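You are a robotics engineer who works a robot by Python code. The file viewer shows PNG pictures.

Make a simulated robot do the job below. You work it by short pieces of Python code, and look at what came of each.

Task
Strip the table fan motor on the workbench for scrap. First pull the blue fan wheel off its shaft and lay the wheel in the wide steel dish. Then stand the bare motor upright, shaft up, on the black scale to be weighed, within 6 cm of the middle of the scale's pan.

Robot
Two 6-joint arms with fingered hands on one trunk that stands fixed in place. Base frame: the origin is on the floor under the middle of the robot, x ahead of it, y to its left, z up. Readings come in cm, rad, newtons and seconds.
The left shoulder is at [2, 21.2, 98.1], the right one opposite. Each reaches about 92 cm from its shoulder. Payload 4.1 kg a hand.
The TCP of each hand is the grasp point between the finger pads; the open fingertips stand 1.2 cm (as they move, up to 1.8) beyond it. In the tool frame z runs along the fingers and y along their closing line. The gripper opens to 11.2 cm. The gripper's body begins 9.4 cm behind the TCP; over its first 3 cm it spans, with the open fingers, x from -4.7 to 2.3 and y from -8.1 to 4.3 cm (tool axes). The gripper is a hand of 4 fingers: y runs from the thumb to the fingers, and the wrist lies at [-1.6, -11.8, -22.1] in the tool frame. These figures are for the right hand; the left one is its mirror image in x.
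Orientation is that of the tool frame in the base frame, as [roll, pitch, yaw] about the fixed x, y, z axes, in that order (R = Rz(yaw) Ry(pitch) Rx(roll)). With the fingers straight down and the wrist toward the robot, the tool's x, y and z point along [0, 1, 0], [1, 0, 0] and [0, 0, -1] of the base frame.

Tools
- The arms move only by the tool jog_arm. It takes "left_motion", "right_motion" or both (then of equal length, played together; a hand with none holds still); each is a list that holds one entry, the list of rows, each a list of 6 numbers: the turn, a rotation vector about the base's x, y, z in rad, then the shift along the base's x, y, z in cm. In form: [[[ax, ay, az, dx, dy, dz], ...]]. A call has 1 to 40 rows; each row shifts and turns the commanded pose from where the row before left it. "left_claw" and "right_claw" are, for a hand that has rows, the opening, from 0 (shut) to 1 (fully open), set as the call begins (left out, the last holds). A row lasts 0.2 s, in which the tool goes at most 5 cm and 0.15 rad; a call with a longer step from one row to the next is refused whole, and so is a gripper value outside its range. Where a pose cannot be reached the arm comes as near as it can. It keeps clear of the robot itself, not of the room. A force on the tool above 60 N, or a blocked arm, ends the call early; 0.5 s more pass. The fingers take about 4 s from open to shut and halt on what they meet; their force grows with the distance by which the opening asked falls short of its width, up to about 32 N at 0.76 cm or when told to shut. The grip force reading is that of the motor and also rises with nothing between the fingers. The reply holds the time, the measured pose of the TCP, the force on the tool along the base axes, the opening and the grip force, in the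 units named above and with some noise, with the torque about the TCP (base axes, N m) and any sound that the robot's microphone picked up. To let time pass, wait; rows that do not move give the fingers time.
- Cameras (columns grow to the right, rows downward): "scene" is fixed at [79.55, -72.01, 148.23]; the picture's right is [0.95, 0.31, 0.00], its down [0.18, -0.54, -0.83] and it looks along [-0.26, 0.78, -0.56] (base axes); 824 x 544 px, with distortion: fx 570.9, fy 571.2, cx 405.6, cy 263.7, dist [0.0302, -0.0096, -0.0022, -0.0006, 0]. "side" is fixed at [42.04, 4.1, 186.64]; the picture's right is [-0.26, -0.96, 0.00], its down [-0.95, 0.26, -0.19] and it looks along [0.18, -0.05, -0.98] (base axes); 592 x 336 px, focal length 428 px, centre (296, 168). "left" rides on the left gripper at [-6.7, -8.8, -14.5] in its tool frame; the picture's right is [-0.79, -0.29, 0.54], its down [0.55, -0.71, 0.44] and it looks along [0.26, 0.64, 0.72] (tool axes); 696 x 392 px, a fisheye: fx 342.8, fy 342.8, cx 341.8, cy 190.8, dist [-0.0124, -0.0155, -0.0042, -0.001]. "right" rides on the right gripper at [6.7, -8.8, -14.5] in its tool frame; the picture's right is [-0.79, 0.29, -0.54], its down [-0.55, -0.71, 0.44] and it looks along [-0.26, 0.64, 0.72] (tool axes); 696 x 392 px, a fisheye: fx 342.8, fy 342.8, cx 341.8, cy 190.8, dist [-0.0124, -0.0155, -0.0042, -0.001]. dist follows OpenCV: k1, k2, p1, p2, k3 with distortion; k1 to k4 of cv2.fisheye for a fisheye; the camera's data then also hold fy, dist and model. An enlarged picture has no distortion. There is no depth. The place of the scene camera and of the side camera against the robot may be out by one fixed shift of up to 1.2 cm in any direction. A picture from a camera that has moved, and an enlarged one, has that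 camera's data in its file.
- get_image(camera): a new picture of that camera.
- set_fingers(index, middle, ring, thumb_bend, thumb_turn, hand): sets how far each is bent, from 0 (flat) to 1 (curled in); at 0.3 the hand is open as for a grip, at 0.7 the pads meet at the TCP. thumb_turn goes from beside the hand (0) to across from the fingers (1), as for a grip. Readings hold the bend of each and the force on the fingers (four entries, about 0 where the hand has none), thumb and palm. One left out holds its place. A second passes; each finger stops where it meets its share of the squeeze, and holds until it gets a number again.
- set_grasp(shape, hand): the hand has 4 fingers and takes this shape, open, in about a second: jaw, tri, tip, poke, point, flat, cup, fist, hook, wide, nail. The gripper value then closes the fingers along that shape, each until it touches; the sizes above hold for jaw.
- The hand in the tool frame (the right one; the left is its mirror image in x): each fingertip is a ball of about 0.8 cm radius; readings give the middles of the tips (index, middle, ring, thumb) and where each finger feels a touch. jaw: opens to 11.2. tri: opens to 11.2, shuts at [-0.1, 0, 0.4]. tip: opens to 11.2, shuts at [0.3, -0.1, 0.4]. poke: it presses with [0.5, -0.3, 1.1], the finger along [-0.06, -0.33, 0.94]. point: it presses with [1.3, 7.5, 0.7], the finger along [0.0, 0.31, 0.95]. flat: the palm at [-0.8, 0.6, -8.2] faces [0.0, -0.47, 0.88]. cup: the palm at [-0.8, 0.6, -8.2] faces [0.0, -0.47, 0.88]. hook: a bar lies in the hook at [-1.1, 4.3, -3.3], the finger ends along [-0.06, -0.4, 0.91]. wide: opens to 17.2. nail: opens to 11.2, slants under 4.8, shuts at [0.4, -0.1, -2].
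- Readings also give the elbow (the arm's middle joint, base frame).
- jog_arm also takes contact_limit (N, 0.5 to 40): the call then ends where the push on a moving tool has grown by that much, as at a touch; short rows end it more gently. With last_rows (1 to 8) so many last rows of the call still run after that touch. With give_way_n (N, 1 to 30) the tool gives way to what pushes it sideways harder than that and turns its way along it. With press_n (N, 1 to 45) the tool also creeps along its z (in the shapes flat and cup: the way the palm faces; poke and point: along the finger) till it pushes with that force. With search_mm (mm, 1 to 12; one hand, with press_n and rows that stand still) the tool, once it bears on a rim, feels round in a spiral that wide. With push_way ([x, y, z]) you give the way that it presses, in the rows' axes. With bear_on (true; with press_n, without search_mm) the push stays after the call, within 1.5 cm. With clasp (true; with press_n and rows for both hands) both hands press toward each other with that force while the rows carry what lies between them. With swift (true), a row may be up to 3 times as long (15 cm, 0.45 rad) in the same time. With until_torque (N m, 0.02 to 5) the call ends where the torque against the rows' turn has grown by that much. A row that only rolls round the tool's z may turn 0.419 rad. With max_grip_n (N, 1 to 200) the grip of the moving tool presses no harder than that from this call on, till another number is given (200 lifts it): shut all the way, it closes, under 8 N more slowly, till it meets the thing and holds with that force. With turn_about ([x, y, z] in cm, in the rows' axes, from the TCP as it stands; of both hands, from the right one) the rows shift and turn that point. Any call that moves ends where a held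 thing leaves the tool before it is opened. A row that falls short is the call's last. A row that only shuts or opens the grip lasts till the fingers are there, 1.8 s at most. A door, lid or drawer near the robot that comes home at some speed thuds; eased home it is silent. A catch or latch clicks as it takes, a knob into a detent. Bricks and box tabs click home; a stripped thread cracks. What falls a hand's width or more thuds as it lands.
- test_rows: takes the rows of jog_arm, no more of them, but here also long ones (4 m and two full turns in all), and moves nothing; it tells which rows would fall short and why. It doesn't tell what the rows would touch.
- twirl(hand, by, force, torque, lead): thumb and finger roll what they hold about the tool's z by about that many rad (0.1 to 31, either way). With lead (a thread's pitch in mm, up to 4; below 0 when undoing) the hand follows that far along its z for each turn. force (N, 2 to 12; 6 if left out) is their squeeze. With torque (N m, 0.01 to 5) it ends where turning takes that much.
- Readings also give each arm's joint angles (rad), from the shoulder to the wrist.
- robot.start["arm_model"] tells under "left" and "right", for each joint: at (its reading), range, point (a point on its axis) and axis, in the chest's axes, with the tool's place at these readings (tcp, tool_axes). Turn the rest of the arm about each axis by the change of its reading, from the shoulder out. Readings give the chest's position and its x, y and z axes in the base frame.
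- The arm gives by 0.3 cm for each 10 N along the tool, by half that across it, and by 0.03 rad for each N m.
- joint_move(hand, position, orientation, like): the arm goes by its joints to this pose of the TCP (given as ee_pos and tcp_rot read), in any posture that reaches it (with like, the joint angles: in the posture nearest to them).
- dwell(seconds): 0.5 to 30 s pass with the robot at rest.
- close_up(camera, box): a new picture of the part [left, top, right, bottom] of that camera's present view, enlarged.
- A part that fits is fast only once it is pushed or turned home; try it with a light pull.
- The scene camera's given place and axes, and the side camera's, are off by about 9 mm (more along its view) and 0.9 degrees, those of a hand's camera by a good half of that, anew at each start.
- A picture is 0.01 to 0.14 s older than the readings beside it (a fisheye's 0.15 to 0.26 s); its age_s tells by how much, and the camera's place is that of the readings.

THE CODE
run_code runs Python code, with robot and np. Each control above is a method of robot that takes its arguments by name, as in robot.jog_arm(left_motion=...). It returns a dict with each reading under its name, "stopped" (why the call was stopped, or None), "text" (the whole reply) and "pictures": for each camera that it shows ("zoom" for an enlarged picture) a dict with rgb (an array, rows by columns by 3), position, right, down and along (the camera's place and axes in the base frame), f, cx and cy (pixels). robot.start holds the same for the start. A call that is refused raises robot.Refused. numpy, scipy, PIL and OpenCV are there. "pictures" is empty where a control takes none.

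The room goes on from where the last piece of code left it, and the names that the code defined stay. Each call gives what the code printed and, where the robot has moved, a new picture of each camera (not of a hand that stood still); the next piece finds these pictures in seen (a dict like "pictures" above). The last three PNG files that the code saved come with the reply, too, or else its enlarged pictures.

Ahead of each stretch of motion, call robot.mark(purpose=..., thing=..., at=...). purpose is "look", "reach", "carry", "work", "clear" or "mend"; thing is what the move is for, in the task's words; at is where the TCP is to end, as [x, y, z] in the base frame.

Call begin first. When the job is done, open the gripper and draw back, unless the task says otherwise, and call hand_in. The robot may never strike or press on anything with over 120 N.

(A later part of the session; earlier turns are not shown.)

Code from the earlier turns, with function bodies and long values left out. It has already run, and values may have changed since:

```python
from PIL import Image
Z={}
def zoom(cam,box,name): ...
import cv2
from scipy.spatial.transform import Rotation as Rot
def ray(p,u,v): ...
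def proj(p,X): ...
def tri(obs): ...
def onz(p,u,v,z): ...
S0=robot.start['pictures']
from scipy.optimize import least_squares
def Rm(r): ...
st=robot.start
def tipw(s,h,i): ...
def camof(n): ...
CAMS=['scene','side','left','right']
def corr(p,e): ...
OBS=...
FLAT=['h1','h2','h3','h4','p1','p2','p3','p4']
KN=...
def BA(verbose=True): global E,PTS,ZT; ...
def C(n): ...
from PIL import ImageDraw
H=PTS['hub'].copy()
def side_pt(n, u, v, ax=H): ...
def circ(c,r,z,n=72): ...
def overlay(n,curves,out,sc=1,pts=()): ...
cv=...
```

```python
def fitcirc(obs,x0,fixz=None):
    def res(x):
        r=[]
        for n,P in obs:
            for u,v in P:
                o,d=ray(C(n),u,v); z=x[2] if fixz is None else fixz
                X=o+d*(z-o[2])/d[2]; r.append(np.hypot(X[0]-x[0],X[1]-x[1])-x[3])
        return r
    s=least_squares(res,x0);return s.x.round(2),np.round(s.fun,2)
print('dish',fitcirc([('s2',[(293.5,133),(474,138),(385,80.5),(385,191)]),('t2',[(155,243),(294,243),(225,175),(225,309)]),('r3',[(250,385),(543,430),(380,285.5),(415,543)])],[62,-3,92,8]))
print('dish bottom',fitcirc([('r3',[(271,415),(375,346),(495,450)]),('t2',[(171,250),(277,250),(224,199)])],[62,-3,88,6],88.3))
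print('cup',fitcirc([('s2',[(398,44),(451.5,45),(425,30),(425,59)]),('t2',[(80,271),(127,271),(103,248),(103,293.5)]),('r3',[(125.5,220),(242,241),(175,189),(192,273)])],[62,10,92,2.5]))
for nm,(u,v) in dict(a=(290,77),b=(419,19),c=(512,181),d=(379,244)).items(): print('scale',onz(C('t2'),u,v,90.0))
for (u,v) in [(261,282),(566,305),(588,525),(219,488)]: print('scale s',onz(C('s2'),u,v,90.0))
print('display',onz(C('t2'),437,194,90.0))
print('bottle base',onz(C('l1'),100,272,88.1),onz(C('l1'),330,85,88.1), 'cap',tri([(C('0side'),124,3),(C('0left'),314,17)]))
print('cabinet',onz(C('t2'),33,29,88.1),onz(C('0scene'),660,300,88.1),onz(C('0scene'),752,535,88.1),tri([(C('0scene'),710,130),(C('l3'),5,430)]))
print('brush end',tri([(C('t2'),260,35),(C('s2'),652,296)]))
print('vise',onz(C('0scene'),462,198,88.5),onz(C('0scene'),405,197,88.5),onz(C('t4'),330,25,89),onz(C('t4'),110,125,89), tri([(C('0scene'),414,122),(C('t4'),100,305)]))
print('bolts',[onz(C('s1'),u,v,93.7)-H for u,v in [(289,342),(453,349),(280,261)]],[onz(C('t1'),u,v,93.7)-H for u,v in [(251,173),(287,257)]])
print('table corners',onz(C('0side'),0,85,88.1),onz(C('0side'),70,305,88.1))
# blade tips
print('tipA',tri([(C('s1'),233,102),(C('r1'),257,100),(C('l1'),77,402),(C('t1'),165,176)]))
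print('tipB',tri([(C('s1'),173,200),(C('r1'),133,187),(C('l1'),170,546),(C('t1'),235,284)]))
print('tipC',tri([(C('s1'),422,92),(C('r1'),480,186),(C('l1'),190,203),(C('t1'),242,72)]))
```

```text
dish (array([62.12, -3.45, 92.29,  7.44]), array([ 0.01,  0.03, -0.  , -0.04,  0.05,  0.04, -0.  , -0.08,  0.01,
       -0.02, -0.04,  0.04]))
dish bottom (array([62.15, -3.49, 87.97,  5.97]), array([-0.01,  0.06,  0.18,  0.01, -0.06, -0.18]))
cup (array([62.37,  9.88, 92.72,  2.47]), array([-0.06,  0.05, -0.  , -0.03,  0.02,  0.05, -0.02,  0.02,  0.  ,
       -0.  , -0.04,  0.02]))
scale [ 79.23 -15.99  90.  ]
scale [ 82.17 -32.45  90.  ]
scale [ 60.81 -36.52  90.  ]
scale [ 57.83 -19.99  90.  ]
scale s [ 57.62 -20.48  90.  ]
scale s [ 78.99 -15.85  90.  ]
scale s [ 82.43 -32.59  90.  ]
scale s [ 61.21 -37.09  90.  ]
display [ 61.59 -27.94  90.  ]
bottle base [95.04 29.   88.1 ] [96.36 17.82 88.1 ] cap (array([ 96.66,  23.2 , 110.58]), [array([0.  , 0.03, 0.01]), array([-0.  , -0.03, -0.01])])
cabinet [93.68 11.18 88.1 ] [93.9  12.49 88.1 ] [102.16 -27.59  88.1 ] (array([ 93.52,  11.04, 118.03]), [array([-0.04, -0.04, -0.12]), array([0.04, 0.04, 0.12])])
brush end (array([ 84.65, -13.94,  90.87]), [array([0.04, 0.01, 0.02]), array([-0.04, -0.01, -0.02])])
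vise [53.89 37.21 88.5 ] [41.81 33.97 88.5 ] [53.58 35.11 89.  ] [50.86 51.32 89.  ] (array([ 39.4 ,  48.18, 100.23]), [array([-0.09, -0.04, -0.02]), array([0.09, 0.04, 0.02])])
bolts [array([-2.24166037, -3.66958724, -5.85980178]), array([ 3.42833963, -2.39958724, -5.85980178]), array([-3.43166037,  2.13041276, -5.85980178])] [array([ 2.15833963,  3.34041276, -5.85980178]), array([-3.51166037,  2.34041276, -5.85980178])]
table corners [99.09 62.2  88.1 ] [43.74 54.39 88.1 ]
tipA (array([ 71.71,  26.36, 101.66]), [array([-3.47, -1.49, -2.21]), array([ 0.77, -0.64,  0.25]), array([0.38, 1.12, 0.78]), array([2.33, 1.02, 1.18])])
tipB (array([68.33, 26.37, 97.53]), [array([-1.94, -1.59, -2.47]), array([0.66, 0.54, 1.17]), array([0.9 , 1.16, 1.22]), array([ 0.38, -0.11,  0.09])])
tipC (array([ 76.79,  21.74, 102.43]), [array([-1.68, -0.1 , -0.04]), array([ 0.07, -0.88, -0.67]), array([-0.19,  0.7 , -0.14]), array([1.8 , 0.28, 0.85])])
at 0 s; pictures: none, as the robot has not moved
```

```python
def bluemask(n):
    a=np.asarray(Z[n]['rgb']).astype(int); m=((a[...,2]-a[...,0])>8).astype(np.uint8)
    return cv2.dilate(m,np.ones((3,3),np.uint8))
g=np.arange(-8,8.01,0.1);zz=np.arange(94,101.5,0.1)
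G=np.stack(np.meshgrid(g,g,zz,indexing='ij'),-1).reshape(-1,3)
G=G[np.hypot(G[:,0],G[:,1])<8]
for n in ['t1','s1','r1','l1']:
    m=bluemask(n);q=C(n)
    for k in range(5):
        P=G@Rot.from_euler('z',k*2*np.pi/5).as_matrix().T+[H[0],H[1],0]-q['position']
        w=P@q['along'];u=np.round(q['f']*(P@q['right'])/w+q['cx']).astype(int);v=np.round(q['f']*(P@q['down'])/w+q['cy']).astype(int)
        ok=(u>=0)&(v>=0)&(u<m.shape[1])&(v<m.shape[0]);keep=np.zeros(len(G),bool);keep[ok]=m[v[ok],u[ok]]>0
        G=G[keep]
FAN=G.copy();r=np.hypot(G[:,0],G[:,1]);print(len(G),r.max())
for a in np.arange(0,7.6,0.4):
    s=(r>=a)&(r<a+.4)
    if s.any(): print(round(a,1),G[s,2].min().round(1),G[s,2].max().round(1))
try:
    import matplotlib; matplotlib.use('Agg'); import matplotlib.pyplot as plt; print('mpl')
except Exception as e: print(e)
top=np.full((len(g),len(g)),np.nan)
for x,y,z in G:
    i,j=int(round((8-x)*10)),int(round((8-y)*10)); top[i,j]=np.nanmax([top[i,j],z])
im=cv2.applyColorMap(np.nan_to_num((top-95)/5.5*255).clip(0,255).astype(np.uint8),cv2.COLORMAP_JET);im[np.isnan(top)]=255
cv2.imwrite('fan.png',cv2.resize(im,None,fx=4,fy=4,interpolation=cv2.INTER_NEAREST))
ang=np.degrees(np.arctan2(G[:,1],G[:,0]))
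for rr in [1.8,2.3,3,4,5,6,7]:
    print(rr,[(a,(G[s,2].min().round(1),G[s,2].max().round(1)) if s.any() else None) for a in range(0,72,8) for s in [(abs(r-rr)<.15)&(abs(ang-a)<4)]])
```

```text
102819 7.507329751649359
0.0 94.0 100.2
0.4 94.2 100.0
0.8 94.5 99.8
1.2 95.1 99.6
1.6 97.9 98.9
2.0 97.7 99.0
2.4 97.6 99.1
2.8 97.4 99.3
3.2 97.2 99.4
3.6 97.0 99.5
4.0 96.8 99.7
4.4 96.7 99.7
4.8 96.6 99.8
5.2 96.6 99.8
5.6 96.6 99.9
6.0 96.7 99.8
6.4 96.8 99.7
6.8 97.0 99.5
7.2 97.5 99.1
No module named 'matplotlib'
1.8 [(0, (np.float64(98.5), np.float64(98.6))), (8, None), (16, None), (24, (np.float64(97.9), np.float64(98.1))), (32, (np.float64(97.9), np.float64(98.3))), (40, (np.float64(98.0), np.float64(98.5))), (48, (np.float64(98.2), np.float64(98.7))), (56, (np.float64(98.3), np.float64(98.8))), (64, (np.float64(98.4), np.float64(98.9)))]
2.3 [(0, (np.float64(98.6), np.float64(98.9))), (8, None), (16, None), (24, (np.float64(97.8), np.float64(97.9))), (32, (np.float64(97.8), np.float64(98.2))), (40, (np.float64(97.9), np.float64(98.5))), (48, (np.float64(98.1), np.float64(98.7))), (56, (np.float64(98.3), np.float64(98.9))), (64, (np.float64(98.5), np.float64(99.0)))]
3 [(0, (np.float64(98.7), np.float64(99.3))), (8, None), (16, None), (24, (np.float64(97.4), np.float64(97.8))), (32, (np.float64(97.5), np.float64(98.1))), (40, (np.float64(97.7), np.float64(98.4))), (48, (np.float64(98.0), np.float64(98.6))), (56, (np.float64(98.2), np.float64(98.8))), (64, (np.float64(98.4), np.float64(99.1)))]
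4 [(0, (np.float64(98.7), np.float64(99.4))), (8, (np.float64(99.0), np.float64(99.6))), (16, None), (24, (np.float64(96.9), np.float64(97.6))), (32, (np.float64(97.0), np.float64(97.9))), (40, (np.float64(97.2), np.float64(98.2))), (48, (np.float64(97.6), np.float64(98.5))), (56, (np.float64(97.9), np.float64(98.8))), (64, (np.float64(98.3), np.float64(99.1)))]
5 [(0, (np.float64(98.6), np.float64(99.6))), (8, (np.float64(99.1), np.float64(99.8))), (16, None), (24, (np.float64(96.7), np.float64(97.3))), (32, (np.float64(96.6), np.float64(97.8))), (40, (np.float64(96.9), np.float64(98.1))), (48, (np.float64(97.3), np.float64(98.5))), (56, (np.float64(97.7), np.float64(98.9))), (64, (np.float64(98.1), np.float64(99.3)))]
6 [(0, (np.float64(98.6), np.float64(99.8))), (8, (np.float64(99.1), np.float64(99.8))), (16, None), (24, (np.float64(97.0), np.float64(97.1))), (32, (np.float64(96.7), np.float64(97.5))), (40, (np.float64(96.7), np.float64(98.0))), (48, (np.float64(97.2), np.float64(98.4))), (56, (np.float64(97.7), np.float64(98.9))), (64, (np.float64(98.1), np.float64(99.3)))]
7 [(0, (np.float64(98.7), np.float64(99.3))), (8, (np.float64(99.2), np.float64(99.4))), (16, None), (24, None), (32, None), (40, (np.float64(97.1), np.float64(97.6))), (48, (np.float64(97.1), np.float64(98.1))), (56, (np.float64(97.6), np.float64(98.7))), (64, (np.float64(98.1), np.float64(99.1)))]
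at 0 s; pictures: fan.png
```

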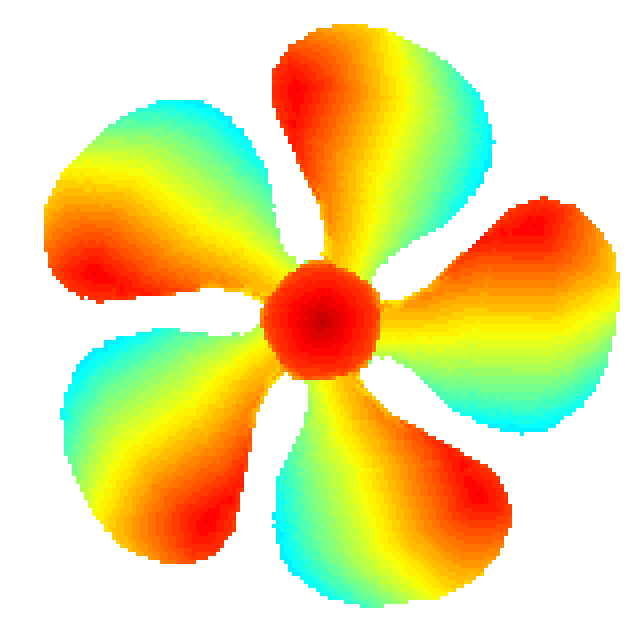

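```python
np.set_printoptions(suppress=True,precision=2,linewidth=160)
AM=robot.start['arm_model'];CH=np.array([0,0,98.1])
def fk(h,q,full=False):
    m=AM[h];R=np.eye(3);t=np.zeros(3);pts=[]
    for i in range(7):
        p=np.array(m['point'][i]);pts.append(R@p+t+CH)
        a=np.array(m['axis'][i])
        if i==2: continue
        Ri=Rot.from_rotvec(a/np.linalg.norm(a)*(q[i]-m['at'][i])).as_matrix()
        t=t+R@(p-Ri@p);R=R@Ri
    P=R@np.array(m['tcp'])+t+CH;T=R@np.array(m['tool_axes']).T
    return (P,T,np.array(pts)) if full else (P,T)
IDX=[0,1,3,4,5,6]
def ik(h,P,T,q0=None):
    m=AM[h];q0=np.array(m['at'] if q0 is None else q0,float);rg=np.array(m['range'])[IDX]
    def f(x):
        q=np.zeros(7);q[IDX]=x;p,t=fk(h,q)
        return np.concatenate([p-P,20*Rot.from_matrix(t@T.T).as_rotvec()])
    s=least_squares(f,np.clip(q0[IDX],rg[:,0]+1e-3,rg[:,1]-1e-3),bounds=(rg[:,0],rg[:,1]),max_nfev=60)
    q=np.zeros(7);q[IDX]=s.x;return q,np.linalg.norm(s.fun)
def Rz(a): return Rot.from_euler('z',a,degrees=True).as_matrix()
def Rx(a): return Rot.from_euler('x',a,degrees=True).as_matrix()
def Ry(a): return Rot.from_euler('y',a,degrees=True).as_matrix()
D0=np.array([[0,1,0],[1,0,0],[0,0,-1.]]).T
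def down(yaw): return Rz(yaw)@D0
def sideR(h,head,tilt,roll=0):
    z=np.array([1,0,0.]);x=np.array([0,0,1.])*(1 if h=='right' else -1);y=np.cross(z,x)
    return Rz(head)@Ry(tilt)@np.stack([x,y,z],1)@Rz(roll)
def show(h,P,T,lab,q0=None):
    q,e=ik(h,np.array(P,float),T,q0);pts=fk(h,q,True)[2];print(lab,h,'err %.2f'%e,q,'elb',pts[3].round(0),'w',pts[5].round(0),pts[6].round(0));return q
for yaw in [-30,0,30,60]:
    show('left',[74.2,21.6,99.5],down(yaw),f'hub {yaw}')
for yaw in [0,30,60]:
    show('right',[74.2,21.6,99.5],down(yaw),f'hub {yaw}')
for yaw in [-60,-30,0]:
    show('left',[62.1,-3.5,94],down(yaw),f'dish {yaw}')
for head in [20,45,58,80,103]:
  for tilt in [20,35]:
    show('right',[74.2,21.6,92.3],sideR('right',head,tilt),f'mot {head} {tilt}')
for head in [0,20,45,58]:
    show('right',[70,-26.4,94.3],sideR('right',head,30),f'scale {head}')
```

```text
hub -30 left err 0.90 [-0.12  1.1   0.    0.24 -0.06  1.23 -0.51] elb [ 37.  22. 112.] w [ 63.  29. 121.] [ 67.  27. 116.]
hub 0 left err 0.00 [-0.19  0.92  0.    0.79 -0.52  0.89  0.29] elb [ 33.  22. 119.] w [ 62.  23. 122.] [ 67.  23. 116.]
hub 30 left err 0.00 [-0.26  0.98  0.    0.77 -0.87  1.08  0.98] elb [ 34.  19. 117.] w [ 63.  17. 122.] [ 67.  19. 116.]
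hub 60 left err 1.66 [-0.3   1.19  0.    0.41 -0.98  1.43  1.36] elb [ 36.  15. 111.] w [ 64.  12. 121.] [ 67.  16. 115.]
hub 0 right err 6.35 [-0.72  1.38  0.    0.4  -0.83  0.91  0.93] elb [ 30.   1. 110.] w [ 55.  15. 117.] [ 60.  16. 113.]
hub 30 right err 6.04 [-0.67  1.36  0.    0.34 -0.46  0.81  0.24] elb [ 31.  -1. 110.] w [ 57.  11. 117.] [ 62.  13. 113.]
hub 60 right err 7.84 [-0.61  1.35  0.    0.24 -0.05  0.88 -0.48] elb [ 32.  -3. 110.] w [ 59.   6. 117.] [ 63.  10. 112.]
dish -60 left err 0.00 [-0.44  0.9   0.    1.07  0.1   0.8  -0.72] elb [ 30.  16. 122.] w [ 58.   8. 116.] [ 60.   4. 111.]
dish -30 left err 0.00 [-0.51  0.79  0.    1.47 -0.6   0.45  0.38] elb [ 27.  16. 125.] w [ 53.   4. 116.] [ 56.   2. 111.]
dish 0 left err 0.00 [-0.57  0.81  0.    1.57 -1.14  0.66  1.35] elb [ 27.  14. 125.] w [ 50.  -2. 116.] [ 54.  -2. 111.]
mot 20 20 right err 0.21 [-0.73  1.82  0.    0.19 -1.62  1.1   3.  ] elb [28.  5. 94.] w [50. 25. 98.] [56. 23. 96.]
mot 20 35 right err 1.42 [-0.75  1.64  0.    0.44 -1.44  1.12  2.84] elb [ 29.   4. 101.] w [ 51.  24. 103.] [ 57.  22. 100.]
mot 45 20 right err 0.00 [-0.64  1.34  0.    0.81  1.27 -0.63 -0.01] elb [ 32.  -2. 110.] w [51. 15. 98.] [57. 16. 96.]
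mot 45 35 right err 0.81 [-0.62  1.31  0.    1.05 -1.76  0.69  3.  ] elb [ 32.  -3. 111.] w [ 53.  17. 105.] [ 59.  17. 101.]
mot 58 20 right err 0.00 [-0.58  1.28  0.    0.92  0.99 -0.4   0.19] elb [ 33.  -5. 112.] w [53. 10. 98.] [59. 12. 96.]
mot 58 35 right err 1.12 [-0.53  1.24  0.    1.13 -1.94  0.44  3.  ] elb [ 33.  -7. 112.] w [ 55.  12. 105.] [ 61.  14. 101.]
mot 80 20 right err 0.00 [-0.47  1.27  0.    1.08 -0.41 -0.31  1.38] elb [ 35.  -8. 111.] w [59.  3. 98.] [64.  7. 96.]
mot 80 35 right err 0.41 [-0.52  1.27  0.    0.91 -0.41  0.07  1.26] elb [ 34.  -7. 111.] w [ 60.   5. 104.] [ 65.   8. 101.]
mot 103 20 right err 0.84 [-0.24  1.56  0.    0.44 -1.96 -0.68  2.73] elb [ 38. -12.  98.] w [66. -2. 98.] [69.  4. 96.]
mot 103 35 right err 1.33 [-0.27  1.5   0.    0.41 -2.37 -0.65  2.95] elb [ 38. -12. 101.] w [ 65.   0. 103.] [ 68.   6. 100.]
scale 0 right err 7.36 [-0.19  0.77  0.    1.59 -1.57  1.    3.  ] elb [ 30. -25. 123.] w [ 56. -16. 112.] [ 60. -20. 108.]
scale 20 right err 0.00 [-0.11  0.68  0.    1.68  0.95 -0.72  0.26] elb [ 28. -28. 124.] w [ 47. -22. 104.] [ 53. -24. 101.]
scale 45 right err 0.00 [ 0.05  0.63  0.    1.78  0.08 -0.43  0.79] elb [ 27. -32. 124.] w [ 48. -32. 104.] [ 54. -32. 101.]
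scale 58 right err 0.00 [ 0.16  0.64  0.    1.8  -0.64 -0.45  1.3 ] elb [ 27. -35. 123.] w [ 49. -37. 104.] [ 56. -35. 101.]
at 0 s; pictures: none, as the robot has not moved
```

```python
def totool(s,h,X): return Rm(s[h+'_tcp_rot']).T@(np.array(X)-np.array(s[h+'_ee_pos']))
def onx(n,u,v,h,x,s=st):
    o,d=ray(C(n),u,v);o=totool(s,h,o);d=Rm(s[h+'_tcp_rot']).T@d;return o+d*(x-o[0])/d[0]
print('R thumb IP',onx('s3',174,311,'right',0),'MCP',onx('s3',198,168,'right',0),'base',onx('s3',222,50,'right',0))
print('R ring DIP',onx('s3',572,411,'right',-3.4),'PIP',onx('s3',552,285,'right',-3.6),'MCP',onx('s3',417,98,'right',-3.7))
print('R mid PIP',onx('s3',631,260,'right',-1.1),'MCP',onx('s3',478,66,'right',-1.1),'idx MCP',onx('s3',498,42,'right',1.2))
print('L thumb IP',onx('s4',168,248,'left',0),'MCP',onx('s4',197,96,'left',0))
print('L idx DIP',onx('s4',591,302,'left',-1.3),'PIP',onx('s4',554,190,'left',-1.35),'top',onx('s4',497,5,'left',-1.4))
for nm,ob in dict(idxPIP=[('s4',541,195),('l2',313,260)],thMCP=[('s4',197,96),('0left',326,322)],).items():
    X,e=tri([(C(n),u,v) for n,u,v in ob]);print(nm,totool(st,'left',X),e[0])
X,e=tri([(C('s3'),198,168),(C('0right'),380,326)]);print('R thMCP',totool(st,'right',X),e[0])
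# thenar silhouette in side view
for u,v in [(281,240),(300,212),(249,135),(385,92),(465,200),(362,275),(510,245)]:
    print((u,v),[totool(st,'right',onz(C('t3'),u,v,118.55+dz)) for dz in (7,11,15)])
zoom("scene",[130,0,370,180],"s6");zoom("side",[360,190,520,336],"t5")
# resting height of a fingertip ball beside the hub
FB=FAN[np.hypot(FAN[:,0],FAN[:,1])>1.65]
for a in range(0,72,4):
    c=2.2*np.array([np.cos(np.radians(a)),np.sin(np.radians(a))]);d2=((FB[:,:2]-c)**2).sum(1);s=d2<.64
    print(a,round((FB[s,2]-0.15+np.sqrt(.64-d2[s])).max(),2),end='; ')
print()
for yaw in [-20,-14,-8,0]:
    for z in [99.3,102,104,106]: show('left',[74.2,21.6,z],down(yaw),f'hub {yaw} {z}')
```

```text
R thumb IP [ 0.   -5.68 -2.06] MCP [ 0.   -4.36 -5.84] base [ 0.   -3.23 -8.78]
R ring DIP [-3.4   6.28 -1.91] PIP [-3.6   6.14 -5.06] MCP [-3.7   3.37 -9.2 ]
R mid PIP [-1.1   7.16 -4.82] MCP [-1.1   3.78 -9.16] idx MCP [ 1.2   3.35 -9.02]
L thumb IP [ 0.   -5.74 -1.9 ] MCP [ 0.   -4.66 -5.56]
L idx DIP [-1.3   5.76 -1.39] PIP [-1.35  4.9  -3.98] top [-1.4   3.61 -8.12]
idxPIP [-2.16  4.77 -4.01] [0.02 0.01 0.03]
thMCP [-0.62 -4.64 -5.53] [0.17 0.11 0.13]
R thMCP [ 0.54 -4.76 -5.62] [0.06 0.04 0.  ]
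(281, 240) [array([ 2.07, -2.98, -7.  ]), array([  3.03,  -2.88, -11.  ]), array([  3.98,  -2.79, -15.  ])]
(300, 212) [array([ 0.62, -1.98, -7.  ]), array([  1.67,  -1.95, -11.  ]), array([  2.72,  -1.94, -15.  ])]
(249, 135) [array([ 1.59,  2.56, -7.  ]), array([  2.58,   2.3 , -11.  ]), array([  3.58,   2.03, -15.  ])]
(385, 92) [array([-5.92,  2.28, -7.  ]), array([ -4.44,   2.03, -11.  ]), array([ -2.95,   1.78, -15.  ])]
(465, 200) [array([-7.57, -4.26, -7.  ]), array([ -5.98,  -4.08, -11.  ]), array([ -4.39,  -3.91, -15.  ])]
(362, 275) [array([-1.12, -5.98, -7.  ]), array([  0.04,  -5.69, -11.  ]), array([  1.21,  -5.4 , -15.  ])]
(510, 245) [array([-8.79, -7.12, -7.  ]), array([ -7.12,  -6.76, -11.  ]), array([ -5.45,  -6.39, -15.  ])]
s6 (543, 824, 3) {'position': array([ 79.55, -72.01, 148.23]), 'right': array([0.95, 0.31, 0.  ]), 'down': array([ 0.18, -0.54, -0.83]), 'along': array([-0.26,  0.78, -0.56]), 'f': 1736.1, 'cx': 881.1, 'cy': 794.1, 'age_s': 0.061}
t5 (336, 592, 3) {'position': array([ 42.04,   4.1 , 186.64]), 'right': array([-0.26, -0.96,  0.  ]), 'down': array([-0.95,  0.26, -0.19]), 'along': array([ 0.18, -0.05, -0.98]), 'f': 984.7, 'cx': -35.4, 'cy': -50.6, 'age_s': 0.077}
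0 99.66; 4 99.6; 8 99.48; 12 99.3; 16 98.99; 20 98.67; 24 98.8; 28 98.92; 32 99.06; 36 99.15; 40 99.24; 44 99.33; 48 99.41; 52 99.49; 56 99.56; 60 99.62; 64 99.65; 68 99.65; 
hub -20 99.3 left err 0.03 [-0.14  1.1   0.    0.27 -0.17  1.19 -0.3 ] elb [ 36.  21. 113.] w [ 64.  27. 121.] [ 68.  26. 116.]
hub -20 102 left err 0.64 [-0.16  1.07  0.    0.27 -0.18  1.2  -0.29] elb [ 36.  21. 114.] w [ 63.  27. 124.] [ 67.  26. 118.]
hub -20 104 left err 1.14 [-0.17  1.04  0.    0.27 -0.19  1.21 -0.28] elb [ 35.  21. 115.] w [ 62.  27. 125.] [ 66.  26. 120.]
hub -20 106 left err 1.66 [-0.18  1.02  0.    0.27 -0.2   1.21 -0.27] elb [ 35.  21. 116.] w [ 61.  27. 127.] [ 66.  26. 122.]
hub -14 99.3 left err 0.00 [-0.15  0.98  0.    0.56 -0.27  1.   -0.13] elb [ 35.  22. 116.] w [ 63.  26. 121.] [ 67.  25. 116.]
hub -14 102 left err 0.24 [-0.17  1.07  0.    0.28 -0.26  1.19 -0.16] elb [ 36.  21. 114.] w [ 63.  26. 124.] [ 67.  25. 118.]
hub -14 104 left err 0.74 [-0.18  1.04  0.    0.29 -0.27  1.19 -0.16] elb [ 35.  21. 115.] w [ 62.  26. 126.] [ 66.  25. 120.]
hub -14 106 left err 1.27 [-0.2   1.02  0.    0.29 -0.27  1.2  -0.15] elb [ 35.  21. 116.] w [ 61.  26. 127.] [ 66.  25. 122.]
hub -8 99.3 left err 0.00 [-0.17  0.94  0.    0.69 -0.38  0.93  0.05] elb [ 34.  23. 118.] w [ 63.  25. 121.] [ 67.  24. 116.]
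hub -8 102 left err 0.00 [-0.19  1.01  0.    0.44 -0.35  1.1  -0.01] elb [ 35.  21. 116.] w [ 63.  25. 124.] [ 67.  24. 119.]
hub -8 104 left err 0.42 [-0.2   1.05  0.    0.3  -0.34  1.19 -0.03] elb [ 35.  20. 115.] w [ 62.  25. 126.] [ 66.  24. 120.]
hub -8 106 left err 0.95 [-0.21  1.02  0.    0.31 -0.35  1.19 -0.02] elb [ 35.  20. 116.] w [ 61.  25. 127.] [ 66.  24. 122.]
hub 0 99.3 left err 0.00 [-0.19  0.91  0.    0.8  -0.52  0.88  0.29] elb [ 33.  22. 119.] w [ 62.  23. 121.] [ 67.  23. 116.]
hub 0 102 left err 0.00 [-0.21  0.95  0.    0.61 -0.48  1.01  0.23] elb [ 34.  21. 118.] w [ 62.  23. 124.] [ 67.  23. 119.]
hub 0 104 left err 0.11 [-0.22  1.05  0.    0.33 -0.45  1.18  0.15] elb [ 35.  19. 115.] w [ 62.  23. 126.] [ 66.  23. 120.]
hub 0 106 left err 0.65 [-0.23  1.03  0.    0.33 -0.45  1.19  0.15] elb [ 35.  19. 116.] w [ 61.  23. 128.] [ 66.  23. 122.]
at 0 s; pictures: s6.png, t5.png
```

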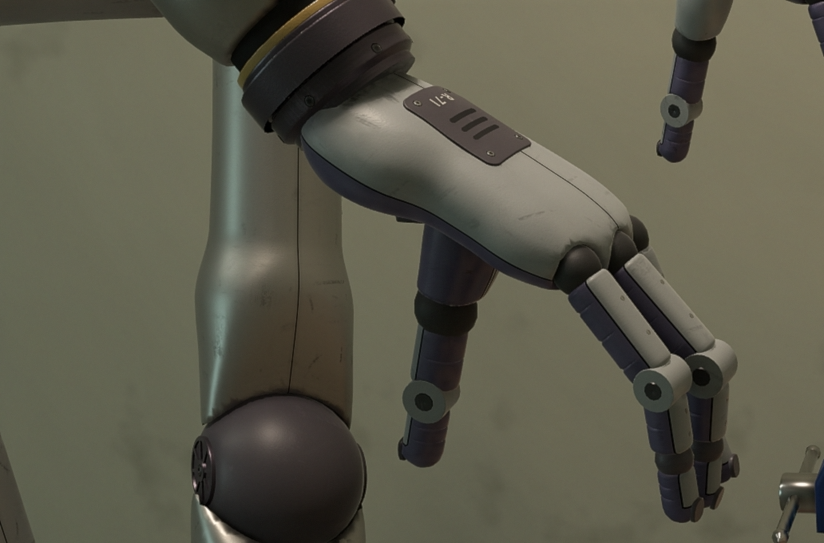

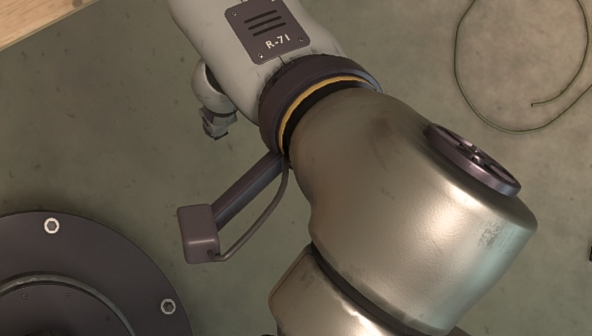

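```python
from scipy.spatial import cKDTree
FW=FAN[np.hypot(FAN[:,0],FAN[:,1])>1.65]+[H[0],H[1],0];KT=cKDTree(FW)
def chain(P):
    out=[]
    for a,b in zip(P[:-1],P[1:]):
        out+=[np.array(a)*(1-t)+np.array(b)*t for t in np.linspace(0,1,7)]
    return out
def hand(w=11.2,h='right'):
    d=(11.2-w)/2;S=[]
    S+=chain([(0,-6.4+d,.25,.8),(.2,-5.7+.8*d,-2,1.1),(.55,-4.7+.5*d,-5.6,1.35),(.8,-3.8+.3*d,-8,1.85),(.8,-2.8,-11,1.9)])
    S+=chain([(1.2,6.3-d,.4,.8),(1.2,5.75-.8*d,-1.4,.85),(1.3,4.85-.5*d,-4,1.15),(1.4,3.35,-9,1.15)])
    S+=chain([(-1.1,6.4-d,.4,.8),(-1.1,7.15-.5*d,-4.8,1.15),(-1.1,3.8,-9.2,1.15)])
    S+=chain([(-3.4,6.4-d,0,.8),(-3.45,6.3-.8*d,-1.9,.85),(-3.6,6.15-.5*d,-5.05,1.15),(-3.7,3.4,-9.2,1.15)])
    for x in (-3.5,-1.3,.9): S+=chain([(x,2.3,-9.8,1.5),(x,-2,-12,1.8),(x,-5,-13.8,1.8)])
    S+=chain([(-1.6,-7,-15.7,4.0),(-1.6,-11.8,-22.1,4.8)])
    S+=chain([(6.7,-9.3,-15.2,2.0),(2,-8,-17,1.)])
    S=np.array(S)
    if h=='left': S[:,0]*=-1
    return S
def dcyl(P,c,r,z0,z1):
    a=np.hypot(P[:,0]-c[0],P[:,1]-c[1])-r;b=np.maximum(P[:,2]-z1,z0-P[:,2])
    return np.where((a>0)&(b>0),np.hypot(a,b),np.maximum(a,b))
CUP=(62.37,9.88);DISH=np.array([62.12,-3.45])
def clear(P,T,w=11.2,h='right'):
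    S=hand(w,h);W=S[:,:3]@T.T+P;r=S[:,3]
    return np.array([(KT.query(W)[0]-r).min(),(dcyl(W,CUP,2.5,88,92.75)-r).min(),(W[:,2]-r).min()-88.1,(dcyl(W,DISH,7.5,88,92.3)-r).min(),(dcyl(W,H,4.55,90.5,92.6)-r).min()])
print('fan cup table dish motor')
for head in [35,42,50,57]:
  for tilt in [18,22,26,30]:
    T=sideR('right',head,tilt,-3);P=np.array([H[0],H[1],91.85])-T[:,2]*0.3
    q,e=ik('right',P,T,[-.64,1.34,0,.85,1.27,-.63,0])
    print(head,tilt,clear(P,T,9),round(e,2),q,(hand(9)[[0,28,49,63],:3]@T.T+P)[:,2])
# stator outline
for n,sc,PP in [('s5',1.4,[(347,401),(347,463),(362,506),(410,537),(568,561),(655,554),(720,508)]),('r4',1.2,[(157,385),(180,452),(238,512),(465,639),(548,641),(620,625),(707,545)])]:
    for u,v in PP:
        X=onz(C(n),u/sc,v/sc,92.5)-H;print(n,round(np.hypot(X[0],X[1]),2),round(np.degrees(np.arctan2(X[1],X[0]))%360),end=' | ')
```

```text
fan cup table dish motor
35 18 [ 0.42  1.14  0.08  8.56 -0.36] 0.0 [-0.69  1.43  0.    0.7   1.3  -0.83 -0.01] [91.6  93.22 91.04 88.98]
35 22 [ 0.01  1.17  0.17  8.57 -0.37] 0.0 [-0.68  1.42  0.    0.65  1.42 -0.82 -0.17] [91.61 93.18 91.05 89.07]
35 26 [-0.47  1.39  0.28  8.67 -0.39] 0.0 [-0.67  1.42  0.    0.6   1.54 -0.82 -0.34] [91.62 93.13 91.07 89.18]
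35 30 [-0.94  1.83  0.4   8.85 -0.39] 0.0 [-0.67  1.42  0.    0.53  1.67 -0.83 -0.51] [91.63 93.07 91.09 89.3 ]
42 18 [ 0.35  0.31  0.08  8.08 -0.36] 0.0 [-0.66  1.36  0.    0.83  1.16 -0.72  0.11] [91.6  93.22 91.04 88.98]
42 22 [-0.12  0.39  0.17  8.1  -0.37] 0.0 [-0.65  1.35  0.    0.79  1.3  -0.69 -0.07] [91.61 93.18 91.05 89.07]
42 26 [-0.57  0.75  0.28  8.22 -0.39] 0.0 [-0.64  1.35  0.    0.74  1.45 -0.68 -0.27] [91.62 93.13 91.07 89.18]
42 30 [-1.07  1.35  0.4   8.42 -0.39] 0.0 [-0.64  1.35  0.    0.68  1.6  -0.69 -0.47] [91.63 93.07 91.09 89.3 ]
50 18 [ 0.42 -0.92  0.08  6.47 -0.36] 0.0 [-0.62  1.31  0.    0.93  0.97 -0.59  0.25] [91.6  93.22 91.04 88.98]
50 22 [-0.11 -0.68  0.17  6.98 -0.37] 0.0 [-0.62  1.3   0.    0.89  1.15 -0.55  0.03] [91.61 93.18 91.05 89.07]
50 26 [-0.62  0.04  0.28  7.55 -0.39] 0.0 [-0.6   1.29  0.    0.83  1.34 -0.52 -0.21] [91.62 93.13 91.07 89.18]
50 30 [-1.    0.87  0.4   7.87 -0.39] 0.0 [-0.59  1.29  0.    0.78  1.54 -0.52 -0.46] [91.63 93.07 91.09 89.3 ]
57 18 [ 0.57 -2.01  0.08  4.28 -0.36] 0.0 [-0.59  1.29  0.    0.99  0.76 -0.49  0.41] [91.6  93.22 91.04 88.98]
57 22 [ 0.11 -1.15  0.17  4.99 -0.37] 0.0 [-0.58  1.27  0.    0.94  0.98 -0.43  0.14] [91.61 93.18 91.05 89.07]
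57 26 [-0.36 -0.19  0.28  5.8  -0.39] 0.0 [-0.57  1.27  0.    0.87  1.25 -0.38 -0.18] [91.62 93.13 91.07 89.18]
57 30 [-0.84  0.73  0.4   6.69 -0.39] 0.0 [-0.55  1.26  0.    0.82  1.53 -0.37 -0.51] [91.63 93.07 91.09 89.3 ]
s5 4.42 163 | s5 4.06 200 | s5 4.46 224 | s5 4.54 243 | s5 4.22 288 | s5 4.38 313 | s5 4.23 348 | r4 4.41 136 | r4 4.45 156 | r4 4.35 174 | r4 4.66 223 | r4 4.46 240 | r4 4.29 259 | r4 4.28 302 |
at 0 s; pictures: none, as the robot has not moved
```

```python
for head in [12,18,24,30]:
  for tilt in [14,18]:
   for roll in [-4,-7]:
    T=sideR('right',head,tilt,roll);P=np.array([H[0],H[1],92.1])-T[:,2]*0.3
    q,e=ik('right',P,T,[-.64,1.34,0,.85,1.27,-.63,0])
    print(head,tilt,roll,clear(P,T,8.2),round(e,2),q,(hand(8.2)[[0,28,49,63],:3]@T.T+P)[:,2],fk('right',q,True)[2][5])
def rows_from(poses,P0,T0):
    R=[]
    for P,T in poses:
        R.append([float(v) for v in np.concatenate([Rot.from_matrix(T@T0.T).as_rotvec(),np.array(P)-P0])]);P0,T0=np.array(P),T
    return R
T=sideR('right',24,18,-5);P=np.array([H[0],H[1],92.1])-T[:,2]*12
q1,e=ik('right',P,T,[-.64,1.34,0,.85,1.27,-.63,0]);q0=np.array(AM['right']['at']);print(P,q1,e)
ps=[fk('right',q0+(q1-q0)*t) for t in np.linspace(0,1,25)]
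for p,t in ps[::2]: print(p,t[:,2],clear(p,t))
rows=rows_from(ps[1:],*ps[0])
print(robot.test_rows(right_motion=[rows])['text'])
```

```text
12 14 -4 [ 0.89  2.99  0.31 10.81 -0.67] 2.3 [-0.75  1.75  0.    0.03  1.5  -1.14 -0.3 ] [91.78 93.56 91.34 89.21] [48.29 25.19 95.16]
12 14 -7 [ 0.69  2.88  0.58 10.75 -0.66] 2.18 [-0.75  1.76  0.    0.03  1.46 -1.14 -0.32] [91.53 93.8  91.6  89.48] [48.27 25.18 94.63]
12 18 -4 [ 0.59  2.96  0.39 10.85 -0.67] 2.41 [-0.75  1.73  0.    0.03  1.56 -1.15 -0.38] [91.79 93.53 91.35 89.29] [48.44 25.11 96.55]
12 18 -7 [ 0.39  2.86  0.65 10.72 -0.66] 2.26 [-0.75  1.74  0.    0.03  1.53 -1.14 -0.4 ] [91.55 93.76 91.6  89.55] [48.41 25.12 96.04]
18 14 -4 [ 0.79  2.5   0.31 10.16 -0.67] 0.8 [-0.74  1.75  0.    0.03  1.5  -1.08 -0.32] [91.78 93.56 91.34 89.21] [48.81 24.67 95.13]
18 14 -7 [ 0.58  2.42  0.58 10.03 -0.66] 0.68 [-0.74  1.76  0.    0.03  1.47 -1.08 -0.33] [91.53 93.8  91.6  89.48] [48.8  24.64 94.57]
18 18 -4 [ 0.47  2.46  0.39 10.14 -0.67] 0.93 [-0.74  1.72  0.    0.03  1.57 -1.09 -0.41] [91.79 93.53 91.35 89.29] [48.97 24.58 96.62]
18 18 -7 [ 0.28  2.4   0.65 10.01 -0.66] 0.78 [-0.74  1.73  0.    0.03  1.54 -1.08 -0.43] [91.55 93.76 91.6  89.55] [48.94 24.59 96.07]
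24 14 -4 [ 0.69  1.98  0.31  9.5  -0.67] 0.0 [-0.73  1.61  0.    0.34  1.4  -1.02 -0.13] [91.78 93.56 91.34 89.21] [49.03 23.14 95.13]
24 14 -7 [ 0.48  1.92  0.58  9.39 -0.66] 0.0 [-0.73  1.61  0.    0.37  1.35 -1.02 -0.12] [91.53 93.8  91.6  89.48] [48.95 22.95 94.54]
24 18 -4 [ 0.33  1.96  0.39  9.47 -0.67] 0.0 [-0.73  1.6   0.    0.3   1.5  -1.02 -0.26] [91.79 93.53 91.35 89.29] [49.27 23.25 96.68]
24 18 -7 [ 0.12  1.9   0.65  9.36 -0.66] 0.0 [-0.73  1.59  0.    0.34  1.44 -1.01 -0.25] [91.55 93.76 91.6  89.55] [49.16 23.04 96.11]
30 14 -4 [ 0.62  1.58  0.31  8.98 -0.67] 0.0 [-0.71  1.5   0.    0.6   1.28 -0.93  0.03] [91.78 93.56 91.34 89.21] [49.   20.5  95.13]
30 14 -7 [ 0.44  1.5   0.58  8.9  -0.66] 0.0 [-0.71  1.5   0.    0.62  1.23 -0.94  0.04] [91.53 93.8  91.6  89.48] [48.95 20.3  94.54]
30 18 -4 [ 0.19  1.57  0.39  8.94 -0.67] 0.0 [-0.71  1.48  0.    0.57  1.38 -0.92 -0.1 ] [91.79 93.53 91.35 89.29] [49.23 20.63 96.68]
30 18 -7 [ 0.02  1.49  0.65  8.87 -0.66] 0.0 [-0.71  1.48  0.    0.59  1.32 -0.92 -0.09] [91.55 93.76 91.6  89.55] [49.14 20.41 96.11]
[63.79 16.94 95.81] [-0.83  1.19  0.    1.21  1.3  -1.19  0.25] 2.1270816042257072e-14
[ 44.58 -12.81 118.66] [ 0.  0. -1.] [37.62 32.56 29.36 25.89 43.15]
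[ 46.31  -4.56 117.27] [-0.02  0.18 -0.98] [30.22 26.99 27.87 23.74 36.3 ]
[ 47.68   3.15 116.66] [-0.04  0.37 -0.93] [25.19 23.84 26.94 22.79 31.63]
[ 49.07  10.01 116.66] [-0.05  0.54 -0.84] [21.35 22.42 26.75 23.43 28.07]
[ 50.74  15.78 116.97] [-0.04  0.69 -0.73] [19.11 22.74 26.71 25.42 25.9 ]
[ 52.86  20.27 117.21] [ 0.01  0.8  -0.59] [18.14 23.61 26.71 27.51 24.64]
[ 55.42  23.41 116.99] [ 0.09  0.88 -0.46] [16.53 24.09 26.39 26.58 23.39]
[ 58.24  25.16 115.96] [ 0.2   0.92 -0.34] [14.37 22.51 25.44 24.54 21.53]
[ 61.02  25.58 113.88] [ 0.34  0.91 -0.25] [11.58 19.32 22.54 21.97 18.75]
[ 63.36  24.77 110.66] [ 0.5   0.84 -0.2 ] [ 8.29 15.5  18.72 18.74 15.03]
[ 64.84  22.91 106.39] [ 0.65  0.73 -0.2 ] [ 3.15 10.99 14.88 14.47 10.49]
[ 65.07  20.21 101.31] [ 0.78  0.58 -0.23] [1.3  5.62 9.66 9.46 6.71]
[63.79 16.94 95.81] [ 0.87  0.39 -0.31] [ 5.07 -0.2   4.22  4.03  7.97]
every row is in reach
right fingertips at the last pose, as now bent (base frame): [[67.1, 11.7, 97.3], [66.6, 11.1, 95.1], [65.7, 10.5, 93.1], [61.2, 22.8, 95.2]]
at 0 s; pictures: scene, side
```

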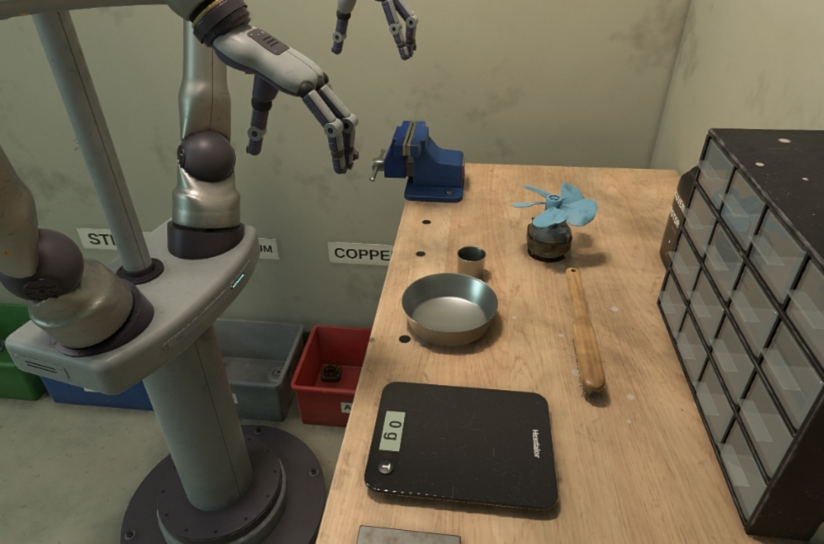

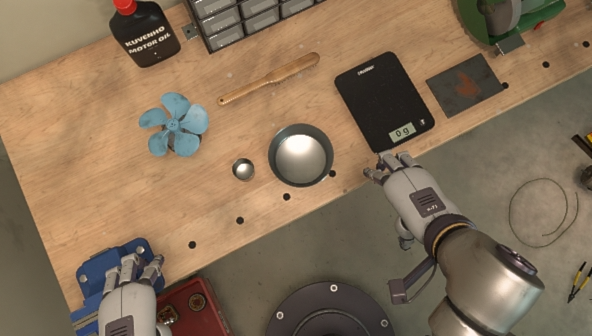

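```python
from scipy.optimize import minimize
def dmotor(W):
    d=W[:,:2]-H[:2];a=np.radians(12);u=np.abs(d@[np.cos(a),np.sin(a)]);v=np.abs(d@[-np.sin(a),np.cos(a)])
    ra=np.maximum(np.hypot(u,v)-4.65,np.maximum(u,v)-4.1);b=np.maximum(W[:,2]-92.6,90.5-W[:,2])
    s=np.where((ra>0)&(b>0),np.hypot(ra,b),np.maximum(ra,b))
    return np.minimum(s,dcyl(W,H,3.85,88,94))
def clear(P,T,w=11.2,h='right'):
    S=hand(w,h);W=S[:,:3]@T.T+P;r=S[:,3]
    return np.array([(KT.query(W)[0]-r).min(),(dcyl(W,CUP,2.5,88,92.75)-r).min(),(W[:,2]-r).min()-88.1,(dcyl(W,DISH,7.5,88,92.3)-r).min(),(dmotor(W)-r).min()])
HE,TI,RO=28,16,-4
u=np.array([np.cos(np.radians(HE)),np.sin(np.radians(HE)),0]);vl=np.array([-u[1],u[0],0])
def wp(s,lat,z,he,ti,ro=RO): return np.array([H[0],H[1],z])-u*s+vl*lat,sideR('right',he,ti,ro)
x=np.array([0,92.2,HE,TI]);qq=[-.7,1.5,0,.55,1.3,-.95,0]
for s in [0.3,2,4,6,8,10,12,14]:
    xp=x.copy()
    def f(x):
        P,T=wp(s,*x);c=clear(P,T)
        wz=(P+T@[-1.6,-11.8,-22.1])
        return np.sum(np.exp(-(c-[0.3,0.8,0,.8,.3])*2))+0.02*np.sum(((x-xp)/[1,1,3,2])**2)+np.exp(96-wz[2])*.3+np.exp(2*(np.linalg.norm(wz-[2,-21.2,98.1])-64.3))
    x=minimize(f,x,method='Nelder-Mead',options=dict(maxfev=400,initial_simplex=[x]+[x+d for d in np.diag([.5,.5,2,2])])).x
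    P,T=wp(s,*x);qq,e=ik('right',P,T,qq)
    print(s,x,P,clear(P,T),round(e,2),qq,P+T@[-1.6,-11.8,-22.1])
pts=fk('right',AM['right']['at'],True)[2]
zoom("side",[380,200,592,336],"t6")
def sph(n,c,r):
    d=c-C(n)['position'];d/=np.linalg.norm(d);a=np.cross(d,[1,0,0]);a/=np.linalg.norm(a);b=np.cross(d,a);t=np.linspace(0,6.29,30)[:,None]
    return c+r*(np.cos(t)*a+np.sin(t)*b)
S=hand();W=S[:,:3]@Rm(st['right_tcp_rot']).T+st['right_ee_pos']
overlay('t6',[sph('t6',c,r) for c,r in zip(W[::3],S[::3,3])],'o1.png',1.6,pts[4:])
overlay('s6',[sph('s6',c,r) for c,r in zip(W[::3],S[::3,3])],'o2.png',1.3)
```

```text
0.3 [ 0.31 92.19 29.19 15.34] [73.8  21.71 92.19] [0.45 1.79 0.45 9.24 0.68] 0.0 [-0.72  1.51  0.    0.55  1.33 -0.94 -0.03] [48.95 21.18 95.71]
2 [ 0.93 92.46 24.27 16.16] [72.01 21.46 92.46] [0.76 1.12 0.73 9.07 0.85] 0.0 [-0.75  1.51  0.    0.55  1.39 -1.06 -0.06] [47.25 23.09 96.29]
4 [ 2.4  92.89 19.94 17.42] [69.55 21.82 92.89] [1.28 1.18 1.18 9.16 0.75] 0.0 [-0.8   1.52  0.    0.53  1.45 -1.17 -0.09] [45.07 25.35 97.2 ]
6 [ 5.07 93.53 19.44 17.94] [66.53 23.24 93.53] [ 1.8   1.83  1.83 10.02  1.47] 0.0 [-0.86  1.48  0.    0.61  1.47 -1.23 -0.05] [42.12 26.99 98.03]
8 [ 6.48 93.87 18.4  18.71] [64.11 23.54 93.87] [ 2.12  2.38  2.18 10.29  3.68] 0.0 [-0.89  1.45  0.    0.69  1.49 -1.28 -0.02] [39.83 27.76 98.66]
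10 [ 7.19 94.35 17.8  19.16] [62.01 23.23 94.35] [ 2.98  2.89  2.67 10.29  5.83] 0.0 [-0.92  1.4   0.    0.8   1.5  -1.32  0.03] [37.81 27.71 99.32]
12 [ 7.7  94.65 17.67 19.44] [60.   22.75 94.65] [ 4.55  3.08  2.98 10.3   7.89] 0.0 [-0.95  1.35  0.    0.91  1.51 -1.34  0.09] [35.84 27.29 99.73]
14 [ 8.09 94.87 17.52 19.66] [58.05 22.15 94.87] [ 6.38  3.23  3.2  10.38  9.92] 0.0 [-0.97  1.3   0.    1.01  1.51 -1.37  0.15] [ 33.92  26.76 100.03]
t6 (336, 592, 3) {'position': array([ 42.04,   4.1 , 186.64]), 'right': array([-0.26, -0.96,  0.  ]), 'down': array([-0.95,  0.26, -0.19]), 'along': array([ 0.18, -0.05, -0.98]), 'f': 1057.1, 'cx': -139.3, 'cy': -79.1, 'age_s': 0.077}
at 0 s; pictures: t6.png, o1.png, o2.png
```

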